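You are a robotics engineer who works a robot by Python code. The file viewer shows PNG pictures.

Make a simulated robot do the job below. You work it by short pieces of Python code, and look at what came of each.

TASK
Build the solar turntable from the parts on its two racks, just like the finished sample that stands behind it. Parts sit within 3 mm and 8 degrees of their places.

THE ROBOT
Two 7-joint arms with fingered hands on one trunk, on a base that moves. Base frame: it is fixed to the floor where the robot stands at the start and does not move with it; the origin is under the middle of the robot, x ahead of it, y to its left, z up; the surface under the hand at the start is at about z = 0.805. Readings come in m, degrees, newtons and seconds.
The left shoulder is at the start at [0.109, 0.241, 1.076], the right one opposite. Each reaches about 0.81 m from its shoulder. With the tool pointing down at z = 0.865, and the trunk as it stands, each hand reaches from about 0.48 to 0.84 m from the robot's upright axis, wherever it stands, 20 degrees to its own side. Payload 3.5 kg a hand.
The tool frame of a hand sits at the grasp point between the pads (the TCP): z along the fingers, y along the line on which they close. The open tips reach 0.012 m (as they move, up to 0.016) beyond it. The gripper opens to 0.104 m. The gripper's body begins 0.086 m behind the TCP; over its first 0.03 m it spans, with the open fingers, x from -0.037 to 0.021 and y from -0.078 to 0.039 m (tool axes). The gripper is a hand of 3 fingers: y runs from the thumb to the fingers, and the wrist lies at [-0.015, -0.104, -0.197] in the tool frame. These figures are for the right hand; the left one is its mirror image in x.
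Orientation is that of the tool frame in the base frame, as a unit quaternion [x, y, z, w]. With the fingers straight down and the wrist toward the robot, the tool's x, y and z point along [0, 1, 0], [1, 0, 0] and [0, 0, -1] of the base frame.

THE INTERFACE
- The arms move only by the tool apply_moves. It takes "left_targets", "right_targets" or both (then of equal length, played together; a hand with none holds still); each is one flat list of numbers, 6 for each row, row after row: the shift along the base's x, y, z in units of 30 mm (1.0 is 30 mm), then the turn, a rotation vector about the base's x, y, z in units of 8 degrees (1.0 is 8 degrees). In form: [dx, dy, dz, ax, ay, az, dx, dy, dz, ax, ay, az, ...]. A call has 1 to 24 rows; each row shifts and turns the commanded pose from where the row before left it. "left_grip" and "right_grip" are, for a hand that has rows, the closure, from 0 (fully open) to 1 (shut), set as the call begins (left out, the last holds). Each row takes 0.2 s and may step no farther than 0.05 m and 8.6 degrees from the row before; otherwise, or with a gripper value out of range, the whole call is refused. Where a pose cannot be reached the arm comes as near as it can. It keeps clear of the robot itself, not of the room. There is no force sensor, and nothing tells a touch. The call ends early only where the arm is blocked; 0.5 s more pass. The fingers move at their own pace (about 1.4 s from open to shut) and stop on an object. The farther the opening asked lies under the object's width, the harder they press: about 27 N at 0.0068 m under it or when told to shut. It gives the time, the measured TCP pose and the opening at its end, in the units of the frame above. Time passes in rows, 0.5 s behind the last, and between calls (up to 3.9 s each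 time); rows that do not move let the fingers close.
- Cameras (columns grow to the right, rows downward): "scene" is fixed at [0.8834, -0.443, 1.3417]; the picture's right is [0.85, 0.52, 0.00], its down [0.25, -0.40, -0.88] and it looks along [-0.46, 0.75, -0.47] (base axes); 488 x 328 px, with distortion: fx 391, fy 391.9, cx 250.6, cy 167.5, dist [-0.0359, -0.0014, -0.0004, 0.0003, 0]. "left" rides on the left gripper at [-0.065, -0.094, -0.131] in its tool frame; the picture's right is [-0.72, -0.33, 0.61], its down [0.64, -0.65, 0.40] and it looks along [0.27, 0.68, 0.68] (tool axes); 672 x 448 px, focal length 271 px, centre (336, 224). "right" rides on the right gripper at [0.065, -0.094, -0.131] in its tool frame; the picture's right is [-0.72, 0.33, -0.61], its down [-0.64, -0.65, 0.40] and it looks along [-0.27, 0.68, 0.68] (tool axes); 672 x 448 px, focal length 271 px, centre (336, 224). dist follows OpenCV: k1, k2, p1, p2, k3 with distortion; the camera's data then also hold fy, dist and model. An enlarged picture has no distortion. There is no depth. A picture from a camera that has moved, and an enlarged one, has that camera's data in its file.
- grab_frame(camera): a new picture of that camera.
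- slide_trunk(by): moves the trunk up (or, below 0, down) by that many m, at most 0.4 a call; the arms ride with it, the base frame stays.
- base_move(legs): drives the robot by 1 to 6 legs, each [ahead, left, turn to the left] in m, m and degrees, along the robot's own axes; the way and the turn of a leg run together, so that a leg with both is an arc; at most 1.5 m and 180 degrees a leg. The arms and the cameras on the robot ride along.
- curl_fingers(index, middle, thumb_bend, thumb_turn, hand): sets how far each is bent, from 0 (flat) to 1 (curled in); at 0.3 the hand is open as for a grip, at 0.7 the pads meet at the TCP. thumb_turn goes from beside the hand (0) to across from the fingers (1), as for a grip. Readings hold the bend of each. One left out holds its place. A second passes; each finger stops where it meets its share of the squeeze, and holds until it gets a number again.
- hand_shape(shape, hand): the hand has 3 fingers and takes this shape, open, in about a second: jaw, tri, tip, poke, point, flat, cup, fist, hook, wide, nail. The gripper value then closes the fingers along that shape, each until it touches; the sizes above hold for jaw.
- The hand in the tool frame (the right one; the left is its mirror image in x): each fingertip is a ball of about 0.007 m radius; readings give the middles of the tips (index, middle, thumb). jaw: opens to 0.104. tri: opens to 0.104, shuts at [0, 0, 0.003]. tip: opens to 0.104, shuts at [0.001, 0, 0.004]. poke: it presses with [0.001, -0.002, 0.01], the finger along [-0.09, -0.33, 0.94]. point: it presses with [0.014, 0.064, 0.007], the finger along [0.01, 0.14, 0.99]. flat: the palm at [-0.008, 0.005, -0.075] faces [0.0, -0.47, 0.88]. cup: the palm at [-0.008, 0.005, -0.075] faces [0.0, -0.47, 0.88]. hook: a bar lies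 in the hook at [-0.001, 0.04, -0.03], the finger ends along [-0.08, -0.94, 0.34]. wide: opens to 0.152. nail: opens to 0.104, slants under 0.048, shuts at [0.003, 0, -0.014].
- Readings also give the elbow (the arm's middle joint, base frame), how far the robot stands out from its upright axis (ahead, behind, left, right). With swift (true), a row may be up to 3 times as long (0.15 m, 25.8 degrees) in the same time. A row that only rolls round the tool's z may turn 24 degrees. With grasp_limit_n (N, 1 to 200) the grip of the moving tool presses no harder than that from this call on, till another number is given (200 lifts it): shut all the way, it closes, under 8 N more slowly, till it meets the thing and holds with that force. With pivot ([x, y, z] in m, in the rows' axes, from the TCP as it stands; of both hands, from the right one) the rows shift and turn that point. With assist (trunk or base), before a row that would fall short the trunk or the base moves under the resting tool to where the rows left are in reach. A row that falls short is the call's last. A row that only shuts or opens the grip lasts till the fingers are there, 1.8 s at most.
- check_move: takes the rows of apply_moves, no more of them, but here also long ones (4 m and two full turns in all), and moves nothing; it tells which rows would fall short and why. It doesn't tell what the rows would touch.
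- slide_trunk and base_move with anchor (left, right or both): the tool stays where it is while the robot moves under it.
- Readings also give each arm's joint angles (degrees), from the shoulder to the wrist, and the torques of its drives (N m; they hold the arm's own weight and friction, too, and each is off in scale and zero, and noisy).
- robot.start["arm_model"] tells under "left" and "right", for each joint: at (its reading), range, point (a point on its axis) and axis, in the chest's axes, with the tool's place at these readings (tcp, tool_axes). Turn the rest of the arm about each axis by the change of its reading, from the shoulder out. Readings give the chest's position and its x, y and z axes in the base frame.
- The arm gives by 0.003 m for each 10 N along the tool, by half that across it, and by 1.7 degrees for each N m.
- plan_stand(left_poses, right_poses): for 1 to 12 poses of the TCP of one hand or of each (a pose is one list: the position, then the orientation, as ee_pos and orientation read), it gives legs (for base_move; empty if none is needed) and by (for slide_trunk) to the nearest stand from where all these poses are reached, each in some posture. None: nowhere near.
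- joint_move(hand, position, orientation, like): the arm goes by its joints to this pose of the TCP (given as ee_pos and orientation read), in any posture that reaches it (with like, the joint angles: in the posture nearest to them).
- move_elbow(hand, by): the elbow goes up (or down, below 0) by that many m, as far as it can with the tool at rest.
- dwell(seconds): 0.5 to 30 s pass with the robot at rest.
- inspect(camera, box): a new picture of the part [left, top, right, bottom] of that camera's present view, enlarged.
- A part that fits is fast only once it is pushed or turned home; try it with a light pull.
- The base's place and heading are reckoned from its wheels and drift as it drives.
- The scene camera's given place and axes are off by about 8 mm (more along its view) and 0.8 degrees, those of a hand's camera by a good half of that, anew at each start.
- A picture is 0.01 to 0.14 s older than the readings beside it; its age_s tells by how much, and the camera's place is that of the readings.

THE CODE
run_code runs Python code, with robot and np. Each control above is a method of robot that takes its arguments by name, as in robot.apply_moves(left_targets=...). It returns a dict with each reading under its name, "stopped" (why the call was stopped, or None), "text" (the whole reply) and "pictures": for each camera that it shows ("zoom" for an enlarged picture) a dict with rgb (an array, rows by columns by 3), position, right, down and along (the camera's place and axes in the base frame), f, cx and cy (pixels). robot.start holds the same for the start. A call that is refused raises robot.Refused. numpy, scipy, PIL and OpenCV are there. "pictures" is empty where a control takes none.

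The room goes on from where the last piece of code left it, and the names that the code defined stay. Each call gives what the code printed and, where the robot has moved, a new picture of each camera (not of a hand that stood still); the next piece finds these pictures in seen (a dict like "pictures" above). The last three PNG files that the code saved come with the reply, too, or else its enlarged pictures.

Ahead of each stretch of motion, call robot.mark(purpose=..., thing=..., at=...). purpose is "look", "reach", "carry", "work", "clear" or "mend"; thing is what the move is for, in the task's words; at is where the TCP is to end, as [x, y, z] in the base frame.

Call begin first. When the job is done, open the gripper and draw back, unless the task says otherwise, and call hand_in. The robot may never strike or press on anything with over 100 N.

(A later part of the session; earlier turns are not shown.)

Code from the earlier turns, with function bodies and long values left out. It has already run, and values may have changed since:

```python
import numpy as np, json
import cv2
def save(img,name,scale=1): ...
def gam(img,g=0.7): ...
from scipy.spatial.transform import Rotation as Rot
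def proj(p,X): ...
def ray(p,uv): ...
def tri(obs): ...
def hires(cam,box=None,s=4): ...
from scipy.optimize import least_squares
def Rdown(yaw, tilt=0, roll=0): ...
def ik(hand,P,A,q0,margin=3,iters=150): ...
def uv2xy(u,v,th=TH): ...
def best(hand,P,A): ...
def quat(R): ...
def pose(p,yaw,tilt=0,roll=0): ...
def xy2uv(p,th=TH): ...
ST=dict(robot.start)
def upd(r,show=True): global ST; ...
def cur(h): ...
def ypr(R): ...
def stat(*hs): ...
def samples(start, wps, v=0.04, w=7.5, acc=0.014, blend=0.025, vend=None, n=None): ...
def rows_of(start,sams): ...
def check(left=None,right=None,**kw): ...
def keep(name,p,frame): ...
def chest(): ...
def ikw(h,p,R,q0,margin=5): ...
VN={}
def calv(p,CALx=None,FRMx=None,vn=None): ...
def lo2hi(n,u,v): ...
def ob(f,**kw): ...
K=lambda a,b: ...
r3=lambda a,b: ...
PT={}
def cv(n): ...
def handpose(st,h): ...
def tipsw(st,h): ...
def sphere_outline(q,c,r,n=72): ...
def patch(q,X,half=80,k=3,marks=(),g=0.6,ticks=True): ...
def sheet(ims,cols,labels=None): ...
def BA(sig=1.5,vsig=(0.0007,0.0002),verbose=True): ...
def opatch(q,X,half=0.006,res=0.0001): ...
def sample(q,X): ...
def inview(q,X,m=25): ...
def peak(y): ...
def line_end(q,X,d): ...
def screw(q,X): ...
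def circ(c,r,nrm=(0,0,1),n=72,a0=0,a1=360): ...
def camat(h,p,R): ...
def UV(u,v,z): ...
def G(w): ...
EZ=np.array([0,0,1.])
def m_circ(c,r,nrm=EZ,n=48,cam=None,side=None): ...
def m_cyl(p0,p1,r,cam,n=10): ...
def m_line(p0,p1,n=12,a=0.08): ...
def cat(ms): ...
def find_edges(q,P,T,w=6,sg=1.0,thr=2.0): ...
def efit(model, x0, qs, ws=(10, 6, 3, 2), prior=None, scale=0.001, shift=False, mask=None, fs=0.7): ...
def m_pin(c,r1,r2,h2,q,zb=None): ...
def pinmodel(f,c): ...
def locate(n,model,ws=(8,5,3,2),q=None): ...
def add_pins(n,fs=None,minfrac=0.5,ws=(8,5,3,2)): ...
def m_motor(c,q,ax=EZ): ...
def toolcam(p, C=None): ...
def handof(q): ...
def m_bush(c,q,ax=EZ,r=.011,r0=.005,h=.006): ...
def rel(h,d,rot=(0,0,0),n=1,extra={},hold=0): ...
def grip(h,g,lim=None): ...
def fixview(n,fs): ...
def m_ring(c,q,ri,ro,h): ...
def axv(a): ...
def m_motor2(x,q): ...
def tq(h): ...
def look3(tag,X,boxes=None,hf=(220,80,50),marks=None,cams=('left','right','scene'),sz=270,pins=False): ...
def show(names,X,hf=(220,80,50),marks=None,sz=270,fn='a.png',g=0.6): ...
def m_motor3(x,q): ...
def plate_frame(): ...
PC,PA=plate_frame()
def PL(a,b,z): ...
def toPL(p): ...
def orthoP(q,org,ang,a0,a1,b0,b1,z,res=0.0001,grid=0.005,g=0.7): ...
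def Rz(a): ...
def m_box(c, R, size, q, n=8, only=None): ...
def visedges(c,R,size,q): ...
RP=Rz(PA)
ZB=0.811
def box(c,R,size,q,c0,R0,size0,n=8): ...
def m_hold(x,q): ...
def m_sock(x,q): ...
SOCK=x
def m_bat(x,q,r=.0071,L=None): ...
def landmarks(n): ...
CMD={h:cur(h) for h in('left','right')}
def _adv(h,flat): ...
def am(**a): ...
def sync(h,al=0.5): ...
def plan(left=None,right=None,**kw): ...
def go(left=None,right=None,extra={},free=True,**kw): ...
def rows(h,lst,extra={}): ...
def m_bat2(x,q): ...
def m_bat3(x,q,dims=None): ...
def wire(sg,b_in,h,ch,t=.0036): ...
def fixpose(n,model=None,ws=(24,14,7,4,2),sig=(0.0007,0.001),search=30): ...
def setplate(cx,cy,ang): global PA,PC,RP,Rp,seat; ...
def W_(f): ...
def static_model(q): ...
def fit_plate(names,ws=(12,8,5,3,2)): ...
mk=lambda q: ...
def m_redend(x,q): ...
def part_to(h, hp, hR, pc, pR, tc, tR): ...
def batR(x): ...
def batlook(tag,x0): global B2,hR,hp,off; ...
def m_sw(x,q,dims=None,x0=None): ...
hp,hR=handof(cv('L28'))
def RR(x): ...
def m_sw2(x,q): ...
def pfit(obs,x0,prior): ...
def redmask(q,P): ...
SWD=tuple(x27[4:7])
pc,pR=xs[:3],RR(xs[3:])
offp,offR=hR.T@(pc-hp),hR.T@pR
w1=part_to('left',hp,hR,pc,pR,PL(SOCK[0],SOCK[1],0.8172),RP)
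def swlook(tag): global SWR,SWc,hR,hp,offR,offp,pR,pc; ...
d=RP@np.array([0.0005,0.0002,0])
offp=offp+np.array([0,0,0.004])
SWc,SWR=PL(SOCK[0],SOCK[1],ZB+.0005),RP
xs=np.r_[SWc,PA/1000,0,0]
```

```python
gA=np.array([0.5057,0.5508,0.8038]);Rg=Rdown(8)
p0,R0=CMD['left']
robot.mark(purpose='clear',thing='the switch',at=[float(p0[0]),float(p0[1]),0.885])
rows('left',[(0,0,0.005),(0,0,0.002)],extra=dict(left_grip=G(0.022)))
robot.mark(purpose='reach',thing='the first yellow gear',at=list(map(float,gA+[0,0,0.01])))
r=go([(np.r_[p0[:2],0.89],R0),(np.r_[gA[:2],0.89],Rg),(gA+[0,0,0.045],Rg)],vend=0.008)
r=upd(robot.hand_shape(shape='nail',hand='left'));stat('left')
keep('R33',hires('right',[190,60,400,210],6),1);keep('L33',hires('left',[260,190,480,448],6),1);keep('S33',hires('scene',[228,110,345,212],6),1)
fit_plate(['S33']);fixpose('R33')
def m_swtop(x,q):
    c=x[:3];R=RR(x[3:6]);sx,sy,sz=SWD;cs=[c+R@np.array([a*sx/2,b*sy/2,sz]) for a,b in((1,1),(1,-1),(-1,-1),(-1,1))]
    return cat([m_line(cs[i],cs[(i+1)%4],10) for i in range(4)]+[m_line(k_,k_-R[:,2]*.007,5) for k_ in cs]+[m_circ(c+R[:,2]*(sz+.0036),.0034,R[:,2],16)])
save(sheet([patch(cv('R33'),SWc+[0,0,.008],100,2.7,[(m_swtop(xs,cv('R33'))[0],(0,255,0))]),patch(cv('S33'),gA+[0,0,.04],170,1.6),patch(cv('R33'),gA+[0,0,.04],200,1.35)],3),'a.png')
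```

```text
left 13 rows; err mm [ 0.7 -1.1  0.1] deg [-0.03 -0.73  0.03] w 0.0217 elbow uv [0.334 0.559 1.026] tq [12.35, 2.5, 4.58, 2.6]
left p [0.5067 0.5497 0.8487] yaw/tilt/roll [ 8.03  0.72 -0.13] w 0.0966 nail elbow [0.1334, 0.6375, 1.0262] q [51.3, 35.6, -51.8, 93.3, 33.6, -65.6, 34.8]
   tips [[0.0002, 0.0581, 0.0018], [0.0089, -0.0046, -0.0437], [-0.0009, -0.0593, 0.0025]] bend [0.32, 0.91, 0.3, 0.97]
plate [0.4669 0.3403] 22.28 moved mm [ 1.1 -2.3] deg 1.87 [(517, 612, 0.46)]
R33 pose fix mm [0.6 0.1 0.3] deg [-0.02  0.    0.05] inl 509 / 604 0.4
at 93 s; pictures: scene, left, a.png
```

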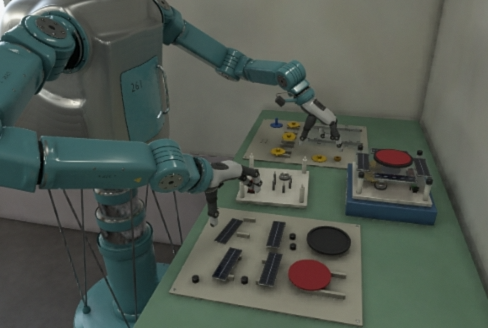

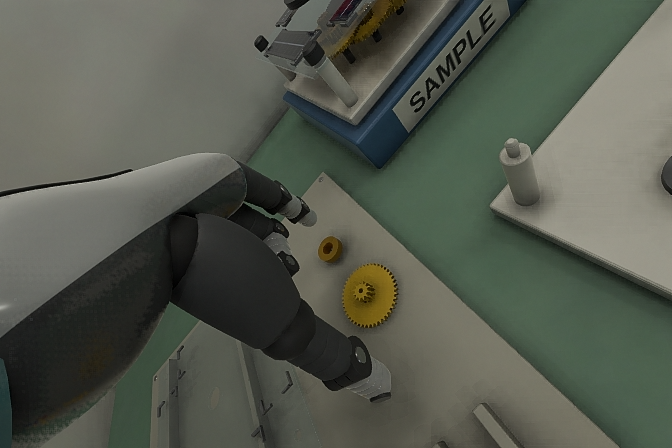

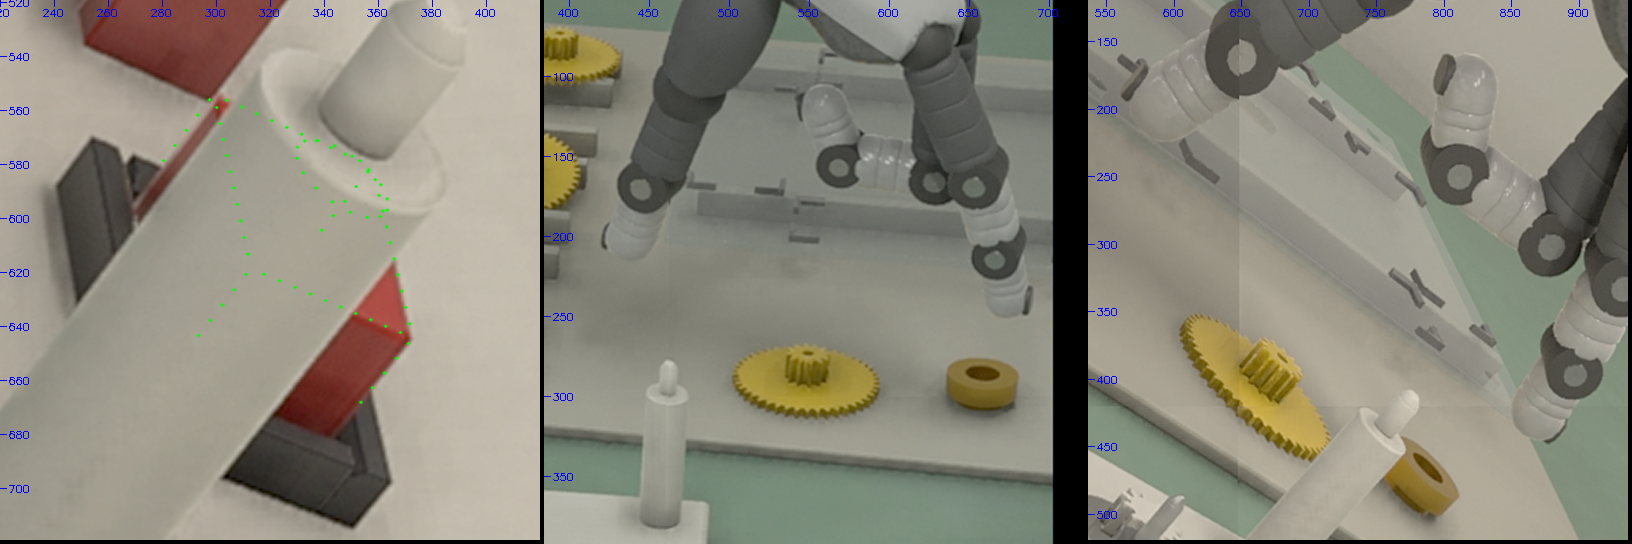

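```python
def chroma(I,kind):
    I=I.astype(np.float32)+2
    if kind=='y': m=(I[...,0]+I[...,1])/2;return (m-I[...,2])/m
    return (I[...,2]-I[...,0])/I[...,2]
def boundary(q,c,kind='y',rad=0.03):
    uv=proj(q,circ(c,rad,n=16));uv=np.vstack([uv,proj(q,circ(c+EZ*.012,rad,n=16)),proj(q,circ(c-EZ*.012,rad,n=16))]);H,W=q['rgb'].shape[:2]
    l,t=np.clip(uv.min(0).astype(int),0,[W-2,H-2]);r,b=np.clip(uv.max(0).astype(int),[l+2,t+2],[W,H]);k_=3 if r-l<400 else 1
    ch=chroma(cv2.GaussianBlur(q['rgb'][t:b,l:r],(0,0),0.6),kind);ch=cv2.resize(ch,None,fx=k_,fy=k_,interpolation=cv2.INTER_CUBIC)
    m=(ch>(0.45 if kind=='y' else 0.25)).astype(np.uint8);cs,_=cv2.findContours(m,cv2.RETR_LIST,cv2.CHAIN_APPROX_NONE)
    if not cs: return np.zeros((0,2))
    P=np.vstack([c_[:,0] for c_ in cs]);ok=(P[:,0]>1)&(P[:,1]>1)&(P[:,0]<m.shape[1]-2)&(P[:,1]<m.shape[0]-2)
    return (P[ok]+0.5)/k_+[l,t]
def rimres(q,uv,c,ax,R,th):
    d=ray(q,uv);o=q['position'];out=[];an=[]
    for h in(0,th):
        c_=c+ax*h;X=o+d*(((c_-o)@ax)/(d@ax))[:,None];v=X-c_;rho=np.linalg.norm(v,axis=1);u=v/rho[:,None];E=c_+u*R;tn=np.cross(ax,u)
        e=proj(q,E);t=proj(q,E+tn*1e-4)-e;t/=np.linalg.norm(t,axis=1,keepdims=True);n=np.stack([-t[:,1],t[:,0]],1)
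        out.append(np.abs(((uv-e)*n).sum(1))*np.sign(rho-R));an.append((np.arctan2(u[:,1],u[:,0]),rho-R))
    out=np.array(out);i=out.argmin(0);k_=np.arange(len(uv));return out[i,k_],np.array([a[0] for a in an])[i,k_],np.array([a[1] for a in an])[i,k_]
def fit_gear(qs,x0,kind='y',R=.023,th=.003,prior=(.003,.003,.003,.1,.1),bands=(.004,.0025,.0012,.0008),pts=(),freeR=False):
    # x: centre of the disc's underside, two slopes of the axis; pts: (view, height, uv) clicks on the axis
    x=np.r_[x0,R];x00=x.copy();B=[boundary(q,x[:3],kind) for q in qs];pr=np.r_[prior,.002 if freeR else 1e-6]
    for band in bands:
        S=[]
        for q,b in zip(qs,B):
            if len(b)==0: S.append(b);continue
            r,a,dr=rimres(q,b,x[:3],axv(x[3:5]),x[5],th);sec=((a+np.pi)/(2*np.pi)*36).astype(int);sel=[]
            for s_ in range(36):
                i=np.where((sec==s_)&(dr<band+.001)&(dr>-band))[0]
                if len(i):
                    j=i[dr[i].argmax()]
                    if dr[j]<band: sel.append(j)
            S.append(b[sel])
        def res(x):
            return np.concatenate([rimres(q,s_,x[:3],axv(x[3:5]),x[5],th)[0]+0.15 for q,s_ in zip(qs,S) if len(s_)]+[(proj(q,x[:3]+axv(x[3:5])*h)-uv) for q,h,uv in pts]+[(x-x00)/pr])
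        x=least_squares(res,x,loss='cauchy',f_scale=max(0.7,band*600),x_scale=[1e-3]*3+[.02,.02,1e-3]).x
    st=[]
    for q,s_ in zip(qs,S):
        r=rimres(q,s_,x[:3],axv(x[3:5]),x[5],th)[0] if len(s_) else np.zeros(0);g=np.abs(r)<1.5;st.append((int(g.sum()),len(r),float(np.sqrt((r[g]**2).mean()).round(2)) if g.any() else 0))
    return x,st
def gmarks(x,h=.0116,rp=.006):
    ax=axv(x[3:5]);return [(circ(x[:3],.023,ax,48),(255,0,0)),(circ(x[:3]+ax*.003,.023,ax,48),(255,0,0)),(circ(x[:3]+ax*h,rp,ax,24),(0,0,255)),(circ(x[:3]+ax*h,.002,ax,12),(0,0,255))]
def bushfix(n): fixpose(n,model=lambda q:m_bush(PT['bush'],q,EZ,.011,.0054,.006))
bushfix('L33')
GE={}
x,st=fit_gear([cv(n) for n in('L33','L5b','L3','S0','R4')],np.r_[gA,0,0],freeR=True);print('A',x,st);GE['A']=x
gb=tri([(cv('S0'),(707.5,291)),(cv('L0'),K(775,1454))])[0]-EZ*.0116
x,st=fit_gear([cv(n) for n in('L0','S0','R4','L11w')],np.r_[gb,0,0],freeR=True);print('B',x,st);GE['B']=x
gc=tri([(cv('S0'),(773,207)),(cv('R4'),(599,328))])[0];print(gc)
x,st=fit_gear([cv(n) for n in('L26w','S0','R4','L11w')],np.r_[gc-axv([.12,-.33])*.0116,.12,-.33],freeR=True,bands=(.005,.004,.0025,.0012,.0008));print('C',x,st);GE['C']=x
gd=tri([(cv('S0'),(802,132)),(cv('L0'),K(342,1955))])[0]-EZ*.0116
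x,st=fit_gear([cv(n) for n in('L0','S0','R4')],np.r_[gd,0,0],freeR=True);print('D',x,st);GE['D']=x
ge=tri([(cv('S0'),(699,152)),(cv('R4'),(388,112))])[0];print(ge)
x,st=fit_gear([cv(n) for n in('L11w','S0','R4')],np.r_[ge[:2],.804,0,0],kind='b',freeR=True,bands=(.005,.004,.0025,.0012,.0008));print('E',x,st);GE['E']=x
save(sheet([patch(cv(n),GE[g][:3]+[0,0,.005],hf,200/hf,gmarks(GE[g])) for g,n,hf in(('A','L33',230),('A','R4',80),('B','L11w',180),('B','R4',100),('C','L26w',200),('C','R4',90),('D','R4',80),('E','L11w',160))],4),'a.png')
```

```text
L33 pose fix mm [-1.   0.7  0. ] deg [ 0. -0.  0.] inl 79 / 79 0.2
A [0.5056 0.551  0.8038 0.0017 0.0042 0.0229] [(36, 36, 0.71), (36, 36, 0.33), (35, 36, 0.79), (23, 23, 0.83), (32, 32, 0.66)]
B [ 0.3853  0.5115  0.8138 -0.0106 -0.0134  0.0229] [(30, 36, 0.72), (32, 33, 0.62), (13, 17, 0.56), (23, 30, 0.48)]
[0.3601 0.6337 0.8239]
C [ 0.3607  0.6352  0.8113  0.1046 -0.3109  0.0229] [(32, 35, 0.42), (27, 27, 0.73), (16, 19, 0.84), (11, 24, 0.41)]
D [ 0.33    0.7333  0.8135 -0.0064 -0.0076  0.0229] [(24, 24, 0.46), (25, 25, 0.39), (23, 23, 0.59)]
[0.2687 0.7171 0.8093]
E [ 0.2686  0.7206  0.8043 -0.0085 -0.0096  0.0225] [(20, 20, 0.39), (19, 19, 0.5), (12, 13, 0.53)]
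at 93 s; pictures: a.png
```

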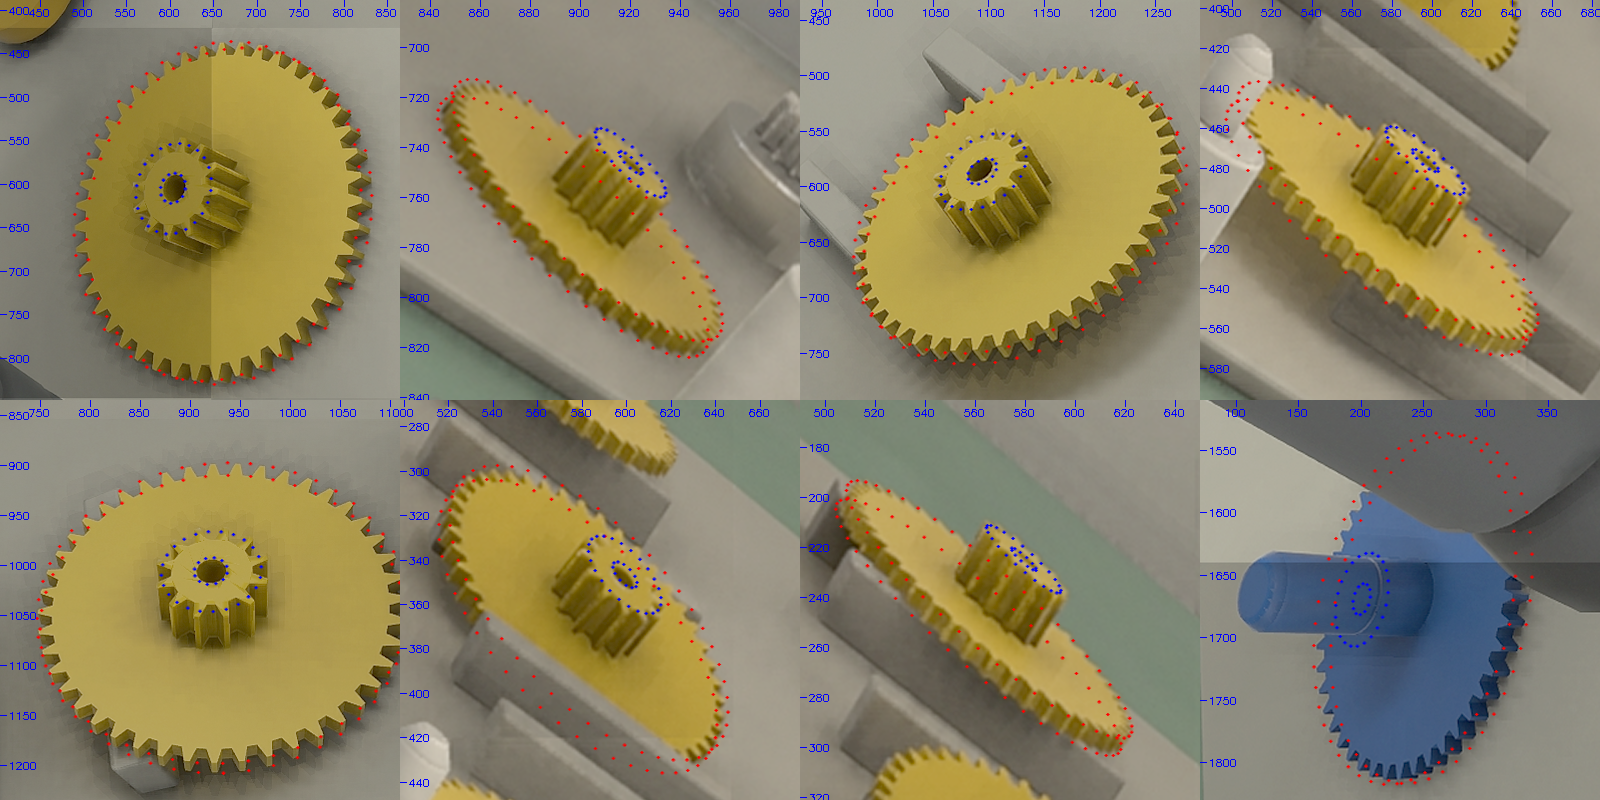

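```python
def gface(q,x,h,half=0.008,res=0.00004):
    ax=axv(x[3:5]);a=np.cross([0,1,0],ax);a/=np.linalg.norm(a);b=np.cross(ax,a);t=np.arange(-half,half,res)
    im=gam(sample(q,x[:3]+ax*h-t[:,None,None]*a-t[None,:,None]*b).clip(0,255),0.8).copy();n=len(t)
    for r in(.0017,.006): cv2.circle(im,(n//2,n//2),int(r/res),(0,0,255),1)
    return im
save(sheet([gface(cv(n),GE[g],.0116) for g,n in(('A','L33'),('A','L4' if 0 else 'L5b'),('B','L0'),('B','L11w'),('C','L26w'),('C','L11'),('D','L0'),('D','S0'))],4),'a.png')
```

```text
at 93 s; pictures: a.png
```

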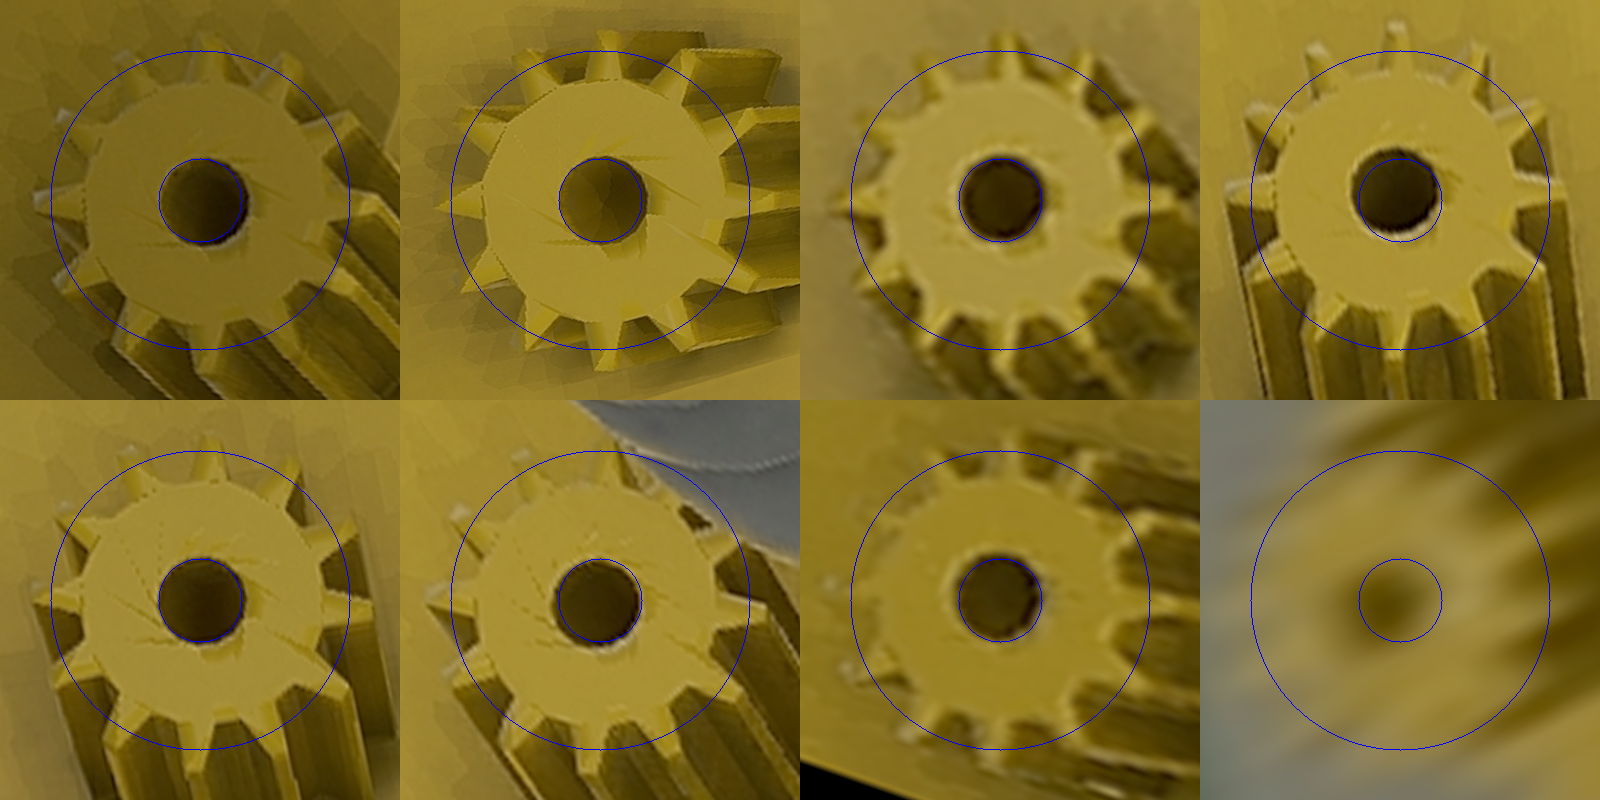

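```python
gA=GE['A'][:3]
r=go([(gA+[0,0,0.026]-Rg@np.array([0.0015,0,0]),Rg)],extra=dict(left_grip=G(0.024)),acc=0.003,v=0.005);stat('left')
ns=look3('34',gA+[0,0,.02],boxes={'left':(90,90)});bushfix('L34');hp,hR=handof(cv('L34'));T=np.array(ST['left_fingertips'])@hR.T+hp;print(hp,T-gA)
show(ns,gA+[0,0,.025],hf=(350,130,90),marks=lambda q:[(sphere_outline(q,c,0.007),(0,255,0)) for c in T[[0,2]]])
```

```text
left 5 rows; err mm [-0.6  0.8  0.3] deg [0.24 0.1  0.03] w 0.0299 elbow uv [0.335 0.555 1.018] tq [12.12, 2.21, 4.88, 3.34]
left p [0.5052 0.5503 0.8301] yaw/tilt/roll [ 8.03 -0.06  0.25] w 0.0299 nail elbow [0.1364, 0.6341, 1.0182] q [50.3, 34.6, -52.5, 91.0, 32.5, -64.0, 34.5]
   tips [[-0.0018, 0.02, -0.0148], [0.0092, -0.0039, -0.0466], [-0.0013, -0.024, -0.0138]] bend [0.71, 0.93, 0.48, 1.0]
L34 pose fix mm [3.7 2.  0.4] deg [ 0. -0.  0.] inl 24 / 46 0.42
[0.5091 0.5511 0.8303] [[ 0.0236  0.0011  0.0412]
 [-0.0015  0.0085  0.0731]
 [-0.02   -0.0046  0.0403]]
at 97 s; pictures: scene, left, a.png
```

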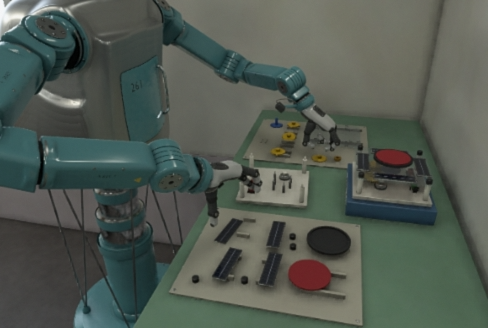

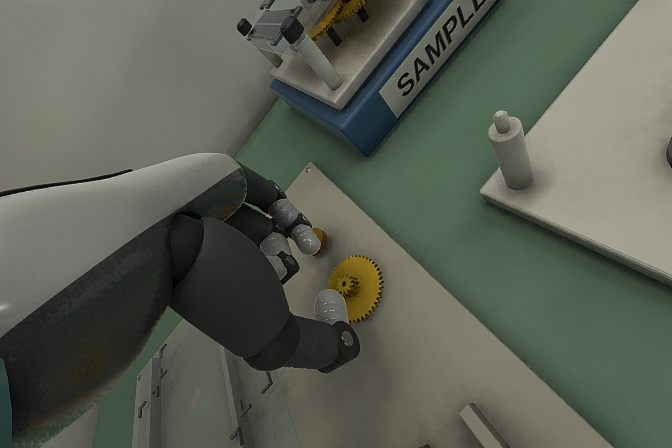

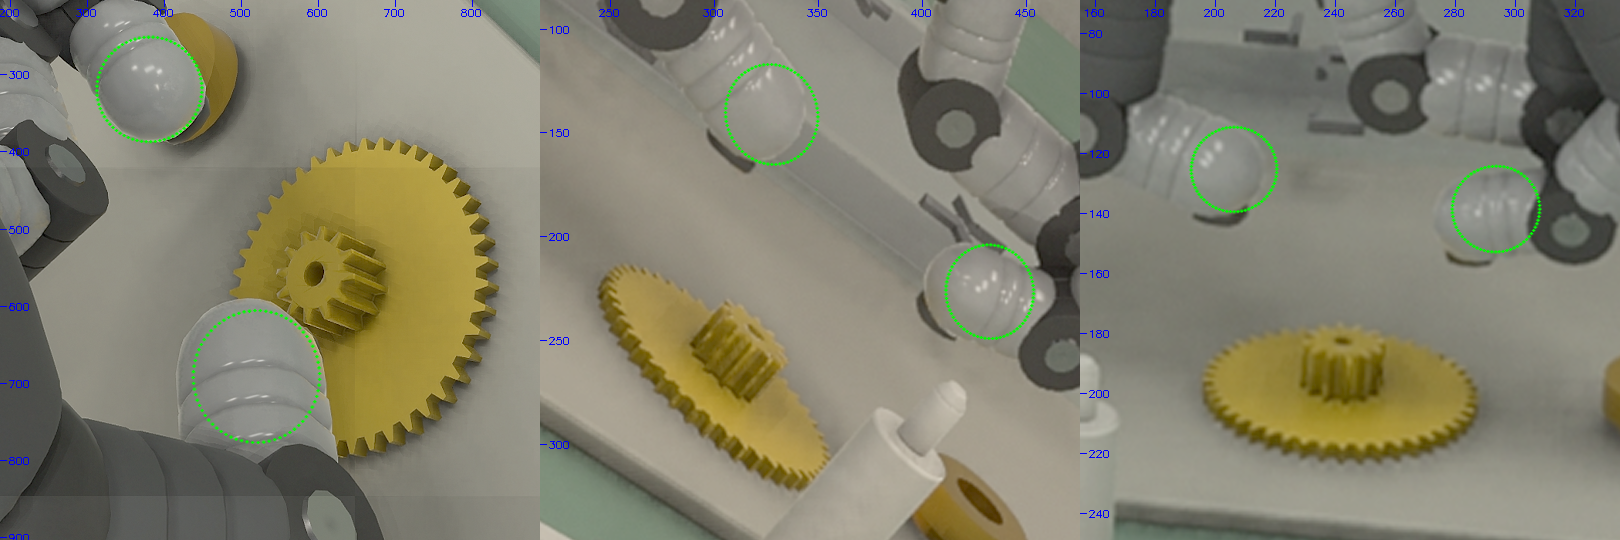

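```python
def fixgear(n,xg,kind='y',R=.0229):
    # correct a hand view's position from a gear whose pose is known
    VN[n]=np.zeros(6);x,st=fit_gear([cv(n)],xg[:5],kind,R,prior=(.001,.001,.001,.002,.002));VN[n]=np.r_[0,0,0,xg[:3]-x[:3]];print(n,'gear fix mm',(VN[n][3:]*1000).round(1),st)
fixgear('L34',GE['A']);hp,hR=handof(cv('L34'));print(hp-cur('left')[0],hp-CMD['left'][0])
pg=np.r_[gA[:2],0.8014]-hR@np.array([-0.0018,-0.0015,0]);t0=tq('left')
r=go([(CMD['left'][0]+pg-hp,CMD['left'][1])],acc=0.005,vend=0.002,free=False);stat('left');print(t0)
ns=look3('35',gA+[0,0,.008],boxes={'left':(90,90)});fixgear('L35',GE['A']);hp,hR=handof(cv('L35'));T=np.array(ST['left_fingertips'])@hR.T+hp;print(hp,(T-gA)@Rz(8))
show(ns,gA+[0,0,.008],hf=(300,110,70))
```

```text
L34 gear fix mm [-0.1  0.4  0.1] [(28, 28, 0.33)]
[ 0.0001 -0.0008 -0.0001] [-0.0002 -0.0003  0.    ]
left 5 rows; err mm [ 0.1 -0.1 -0.2] deg [0.14 0.06 0.02] w 0.0249 elbow uv [0.331 0.551 1.009] tq [12.07, 2.02, 4.4, 2.89]
left p [0.5071 0.5532 0.8012] yaw/tilt/roll [ 8.03 -0.06  0.25] w 0.0249 nail elbow [0.1332, 0.6289, 1.0094] q [48.5, 33.3, -53.0, 86.6, 31.1, -59.5, 33.4]
   tips [[-0.0017, 0.0191, -0.0147], [0.0092, -0.0039, -0.0466], [-0.0022, -0.0201, -0.0148]] bend [0.71, 0.93, 0.5, 1.0]
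[12.12  2.21  4.88  3.34 -0.17  0.45  0.03]
L35 gear fix mm [-0.1 -0.2  0. ] [(27, 29, 0.42)]
[0.5067 0.5537 0.8018] [[ 0.0206  0.0008  0.0126]
 [-0.0024  0.0115  0.0446]
 [-0.0186  0.0002  0.0128]]
at 98 s; pictures: scene, left, a.png
```

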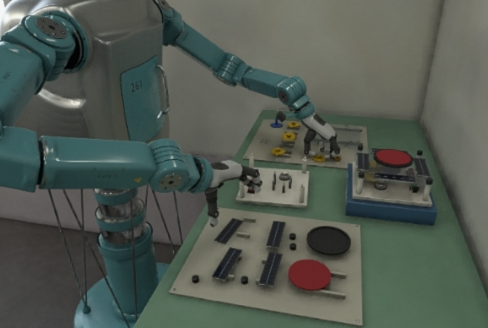

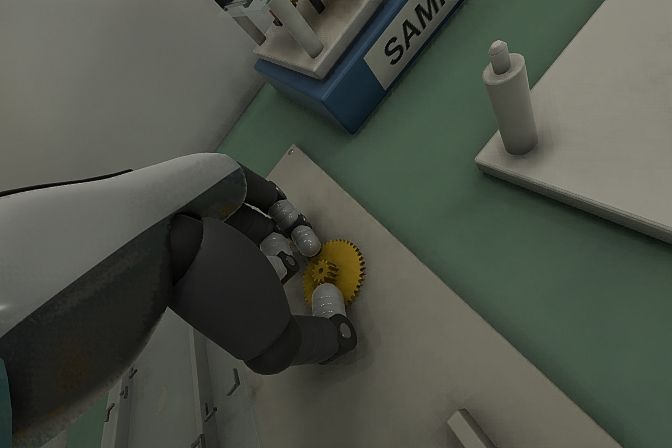

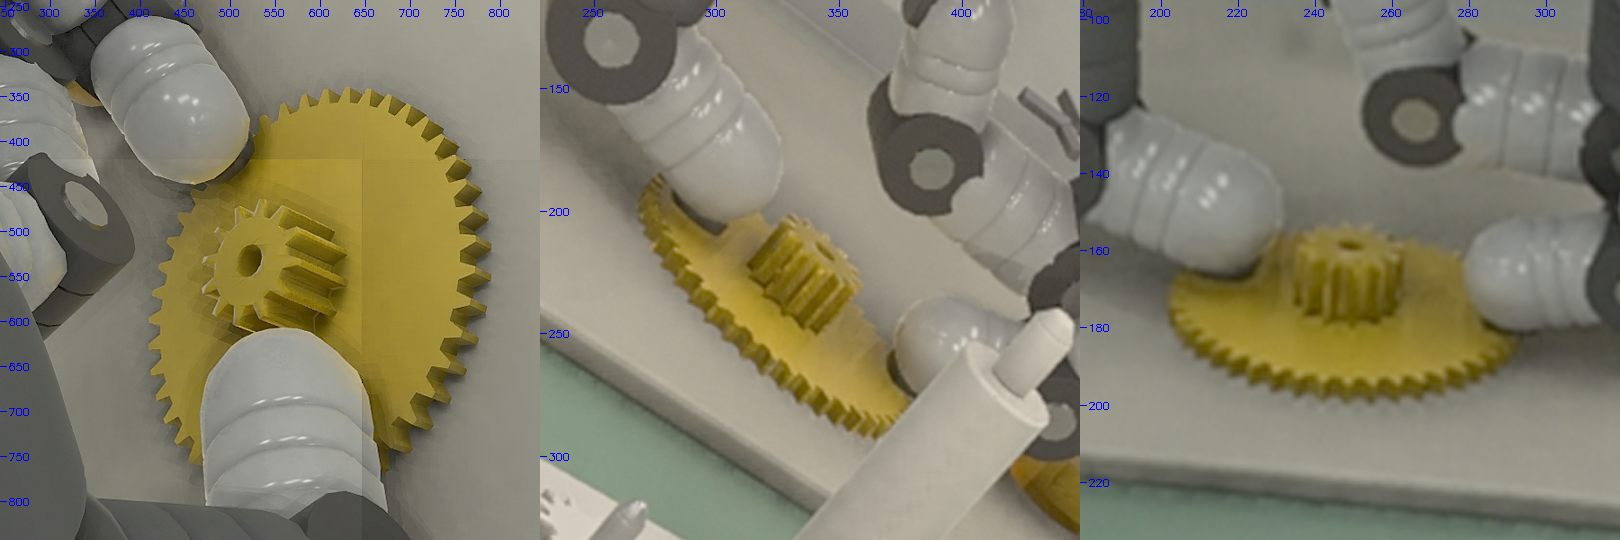

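```python
d=Rz(8)@np.array([-0.001,-0.0004,-0.0017])
r=rows('left',[d]);print(tq('left'),cur('left')[0],ST['left_fingertips'])
r=grip('left',1.0,7);stat('left');print(tq('left'))
ns=look3('36',gA+[0,0,.008],boxes={'left':(90,90)})
x,st=fit_gear([cv(n) for n in ns],GE['A'][:5],R=.0229);print(x,st)
show(ns,gA+[0,0,.008],hf=(300,110,70),marks=lambda q:gmarks(x)[:2])
```

```text
[11.17  2.24  4.    2.71 -0.21  0.4   0.01] [0.5074 0.5532 0.8007] [[-0.0017, 0.0191, -0.0147], [0.0092, -0.0039, -0.0466], [-0.0022, -0.0201, -0.0148]]
left p [0.5073 0.5532 0.802 ] yaw/tilt/roll [8.03 0.1  0.24] w 0.0159 nail elbow [0.1332, 0.6289, 1.0094] q [48.4, 33.3, -53.0, 86.5, 31.0, -59.2, 33.4]
   tips [[-0.0036, 0.0104, -0.0145], [0.0092, -0.0039, -0.0466], [-0.0021, -0.0187, -0.0155]] bend [0.74, 0.93, 0.5, 1.0]
[10.79  2.29  3.77  2.51 -0.07  0.17  0.04]
[ 0.5037  0.5495  0.8043 -0.0011 -0.0014  0.0229] [(28, 29, 0.32), (21, 21, 0.65), (20, 20, 0.65)]
at 99 s; pictures: scene, left, a.png
```

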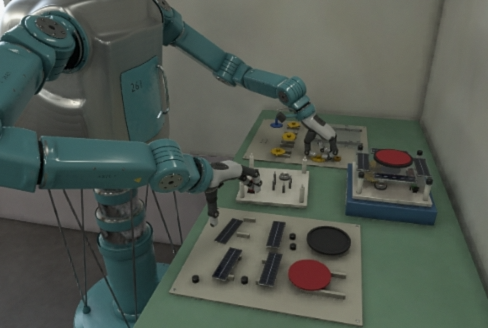

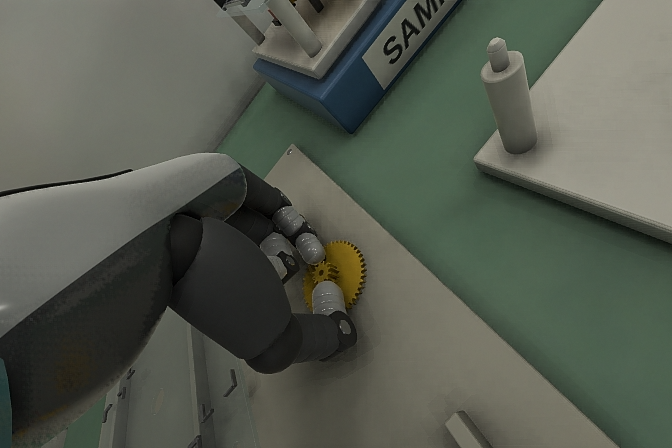

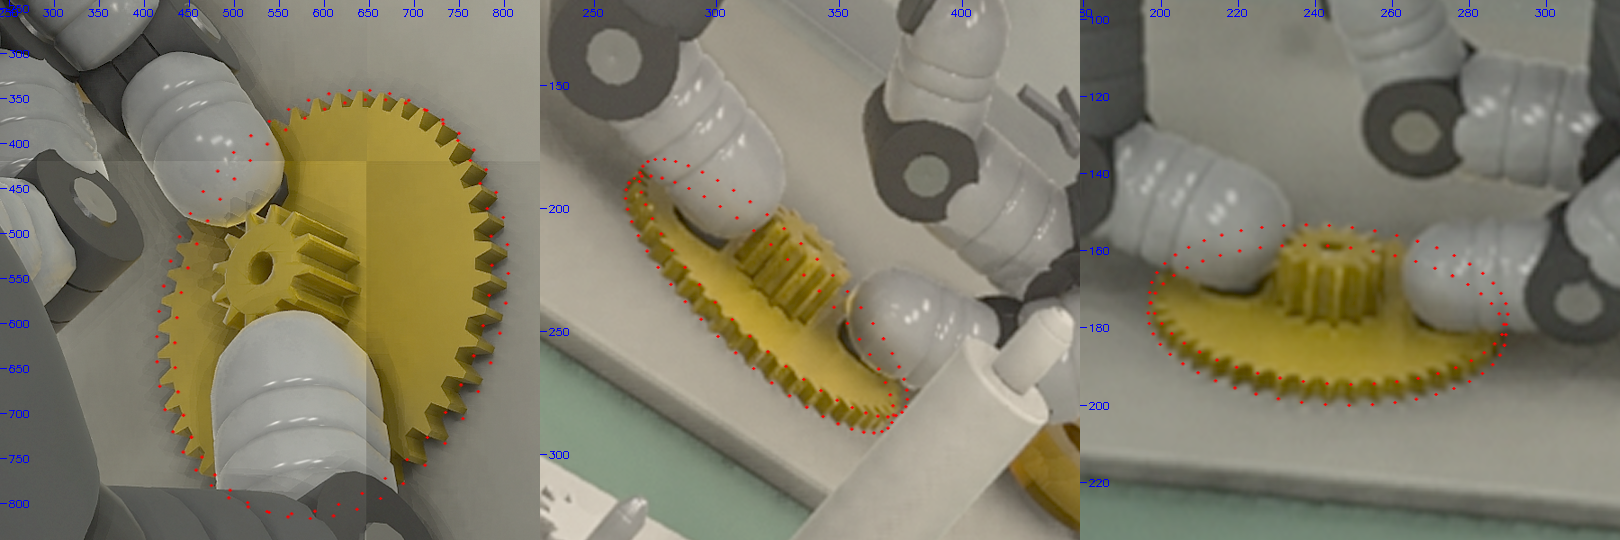

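```python
r=rows('left',[(0,0,0.001),(0,0,0),(0,0,0)],extra=dict(left_grip=1.0,grasp_limit_n=8));stat('left');print(tq('left'))
ns=look3('37',gA+[0,0,.008],boxes={'left':(90,90)})
x,st=fit_gear([cv(n) for n in ns],x[:5],R=.0229);print(x,st)
show(ns,gA+[0,0,.008],hf=(250,80,50))
```

```text
left p [0.5071 0.5534 0.8014] yaw/tilt/roll [8.03 0.1  0.24] w 0.0048 nail elbow [0.1332, 0.6289, 1.0094] q [48.4, 33.3, -53.0, 86.7, 31.0, -59.4, 33.4]
   tips [[-0.004, 0.0071, -0.0139], [0.0088, -0.0035, -0.053], [-0.0024, -0.0144, -0.0156]] bend [0.75, 0.97, 0.5, 1.0]
[10.84  3.15  3.62  2.33 -0.18  0.27  0.02]
[0.5049 0.5475 0.8049 0.0196 0.0045 0.0229] [(26, 26, 0.4), (8, 9, 0.77), (12, 12, 0.7)]
at 100 s; pictures: scene, left, a.png
```

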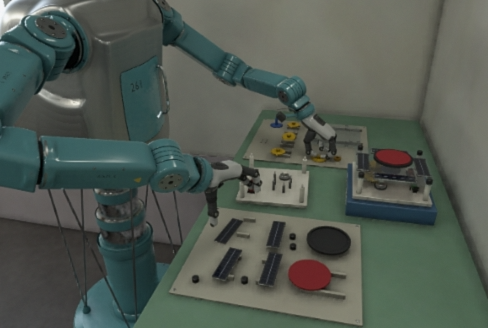

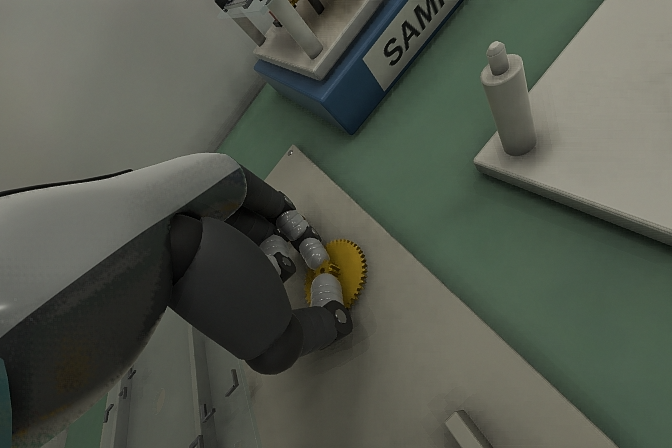

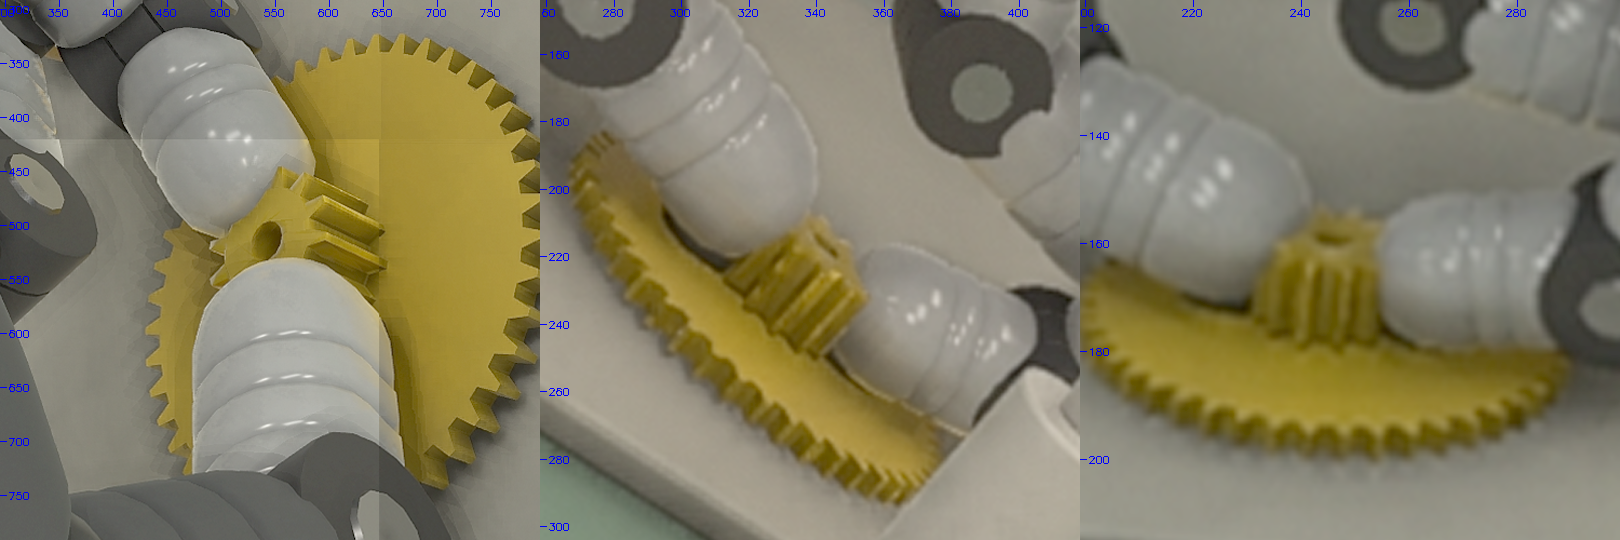

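```python
robot.mark(purpose='carry',thing='the first yellow gear to the lowest pin',at=list(map(float,W_('G1')-[0,0,0.003])))
r=rows('left',[(0,0,0.004),(0,0,0.006),(0,0,0.006)]);stat('left')
xg=x
ns=look3('38',gA+[0,0,.022],boxes={'left':(90,90)})
x,st=fit_gear([cv(n) for n in ns],xg[:5]+[0,0,.0155,0,0],R=.0229,bands=(.006,.004,.0025,.0012,.0008),prior=(.003,.003,.003,.2,.2));print(x,st)
show(ns,gA+[0,0,.022],hf=(300,110,70),marks=lambda q:gmarks(x)[:2])
```

```text
left p [0.5056 0.5526 0.8164] yaw/tilt/roll [ 8.03 -0.06  0.25] w 0.0051 nail elbow [0.1327, 0.6313, 1.0126] q [49.2, 34.2, -52.4, 89.1, 31.9, -61.9, 33.7]
   tips [[-0.004, 0.0071, -0.0139], [0.0084, -0.0033, -0.0581], [-0.0024, -0.0144, -0.0156]] bend [0.75, 1.0, 0.5, 1.0]
[0.5025 0.5486 0.8193 0.0557 0.0201 0.0229] [(25, 26, 0.34), (20, 22, 0.63), (17, 17, 0.58)]
at 101 s; pictures: scene, left, a.png
```

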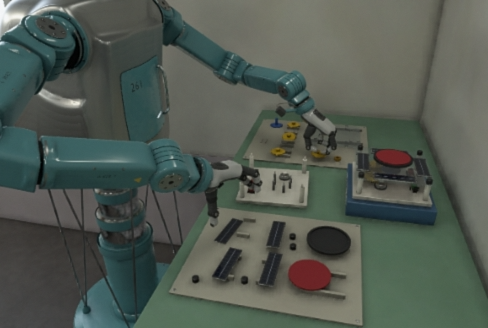

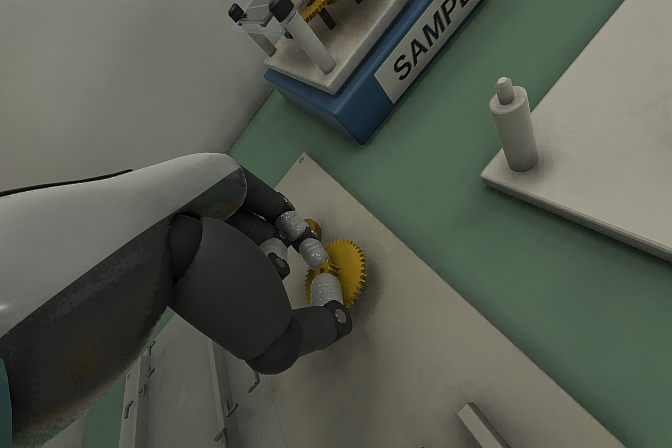

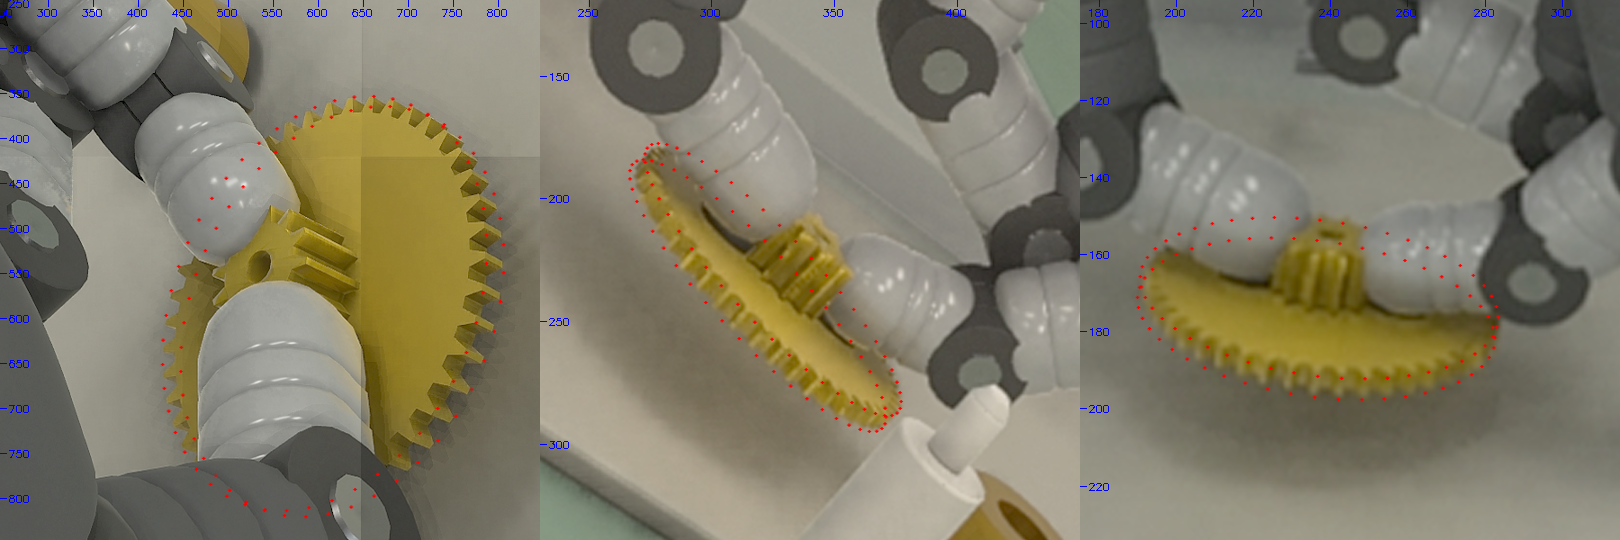

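```python
def alignR(a,b):
    v=np.cross(a,b);s_=np.linalg.norm(v);return np.eye(3) if s_<1e-9 else Rot.from_rotvec(v/s_*np.arctan2(s_,a@b)).as_matrix()
def axis_to(h,hp,pc,ax,tc,yaw=0):
    Q=Rz(yaw)@alignR(ax,EZ);p1=tc+Q@(hp-pc);p0,R0=CMD[h];return p0+(p1-hp),Q@R0
hp,hR=handof(cv('L38'));hp=0.5*(hp+cur('left')[0])
goff,gax=hR.T@(x[:3]-hp),hR.T@axv(x[3:5]);print(goff,gax)
w1=axis_to('left',hp,x[:3],axv(x[3:5]),W_('G1')+[0,0,0.0105+0.0035]);p0,R0=CMD['left']
wp=[(np.r_[p0[:2],0.875],R0),(np.r_[w1[0][:2],0.875],w1[1]),w1]
r=go(wp,acc=0.01,vend=0.005,blend=0.025,free=False)
def gearlook(tag,pin,kind='y',R=.0229,free=True,views='LRS'):
    global hp,hR,xg,goff,gax
    X=W_(pin)+[0,0,.008]
    ns=look3(tag,X,boxes={'left':(130,130),'right':(80,70)},cams=('left','right'))
    keep('S'+tag,hires('scene',[228,145,320,212],6),1);fit_plate(['S'+tag],ws=(6,4,2))
    fixpose(ns[0]);fixpose(ns[1]);hp,hR=handof(cv(ns[0]));ns.append('S'+tag)
    c=hp+hR@goff;a=hR@gax
    xg,st=fit_gear([cv(n) for n in ns if n[0] in views],np.r_[c,a[:2]/a[2]],kind,R,bands=(.0025,.0018,.0012,.0008),prior=(.002,.002,.002,.05,.05))
    no,na=hR.T@(xg[:3]-hp),hR.T@axv(xg[3:5]);print('in-hand change mm',((no-goff)*1000).round(1),'deg',np.degrees(na-gax).round(1));goff,gax=no,na
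    print('gear - pin shoulder mm',((xg[:3]-W_(pin))*1000).round(2),'tilt',np.degrees(xg[3:5]).round(1),st,'hand-cmd',((hp-CMD['left'][0])*1000).round(1),tq('left'))
    show(ns,X,hf=(330,150,80),marks=lambda q:gmarks(xg)[:2]+[(np.array([W_(pin)+[0,0,z] for z in np.arange(0,.011,.001)]),(0,255,0))])
gearlook('39','G1')
```

```text
[-0.0036 -0.0032 -0.0025] [ 0.0148  0.0571 -0.9983]
left 12 rows; err mm [ 1.7 -0.  -1.8] deg [-0.13  0.06 -0.23] w 0.0053 elbow uv [0.35  0.468 0.987] tq [11.87, -1.67, 4.26, 3.85]
plate [0.4668 0.3405] 22.24 moved mm [ 1.  -2.1] deg 1.83 [(455, 612, 0.5)]
L39 pose fix mm [ 0.2 -0.3 -1.8] deg [ 0.01 -0.02  0.09] inl 213 / 298 0.54
R39 pose fix mm [0.3 0.1 0.2] deg [ 0.   -0.    0.02] inl 441 / 538 0.42
in-hand change mm [-0.4 -0.2 -0.2] deg [1.7 0.3 0.1]
gear - pin shoulder mm [ 1.02 -0.03 13.19] tilt [0.1 1.9] [(24, 27, 0.55), (23, 23, 0.65), (15, 16, 0.7)] hand-cmd [ 0.2  0.4 -1. ] [11.87 -1.67  4.26  3.85 -0.35  0.46  0.02]
at 104 s; pictures: scene, left, a.png
```

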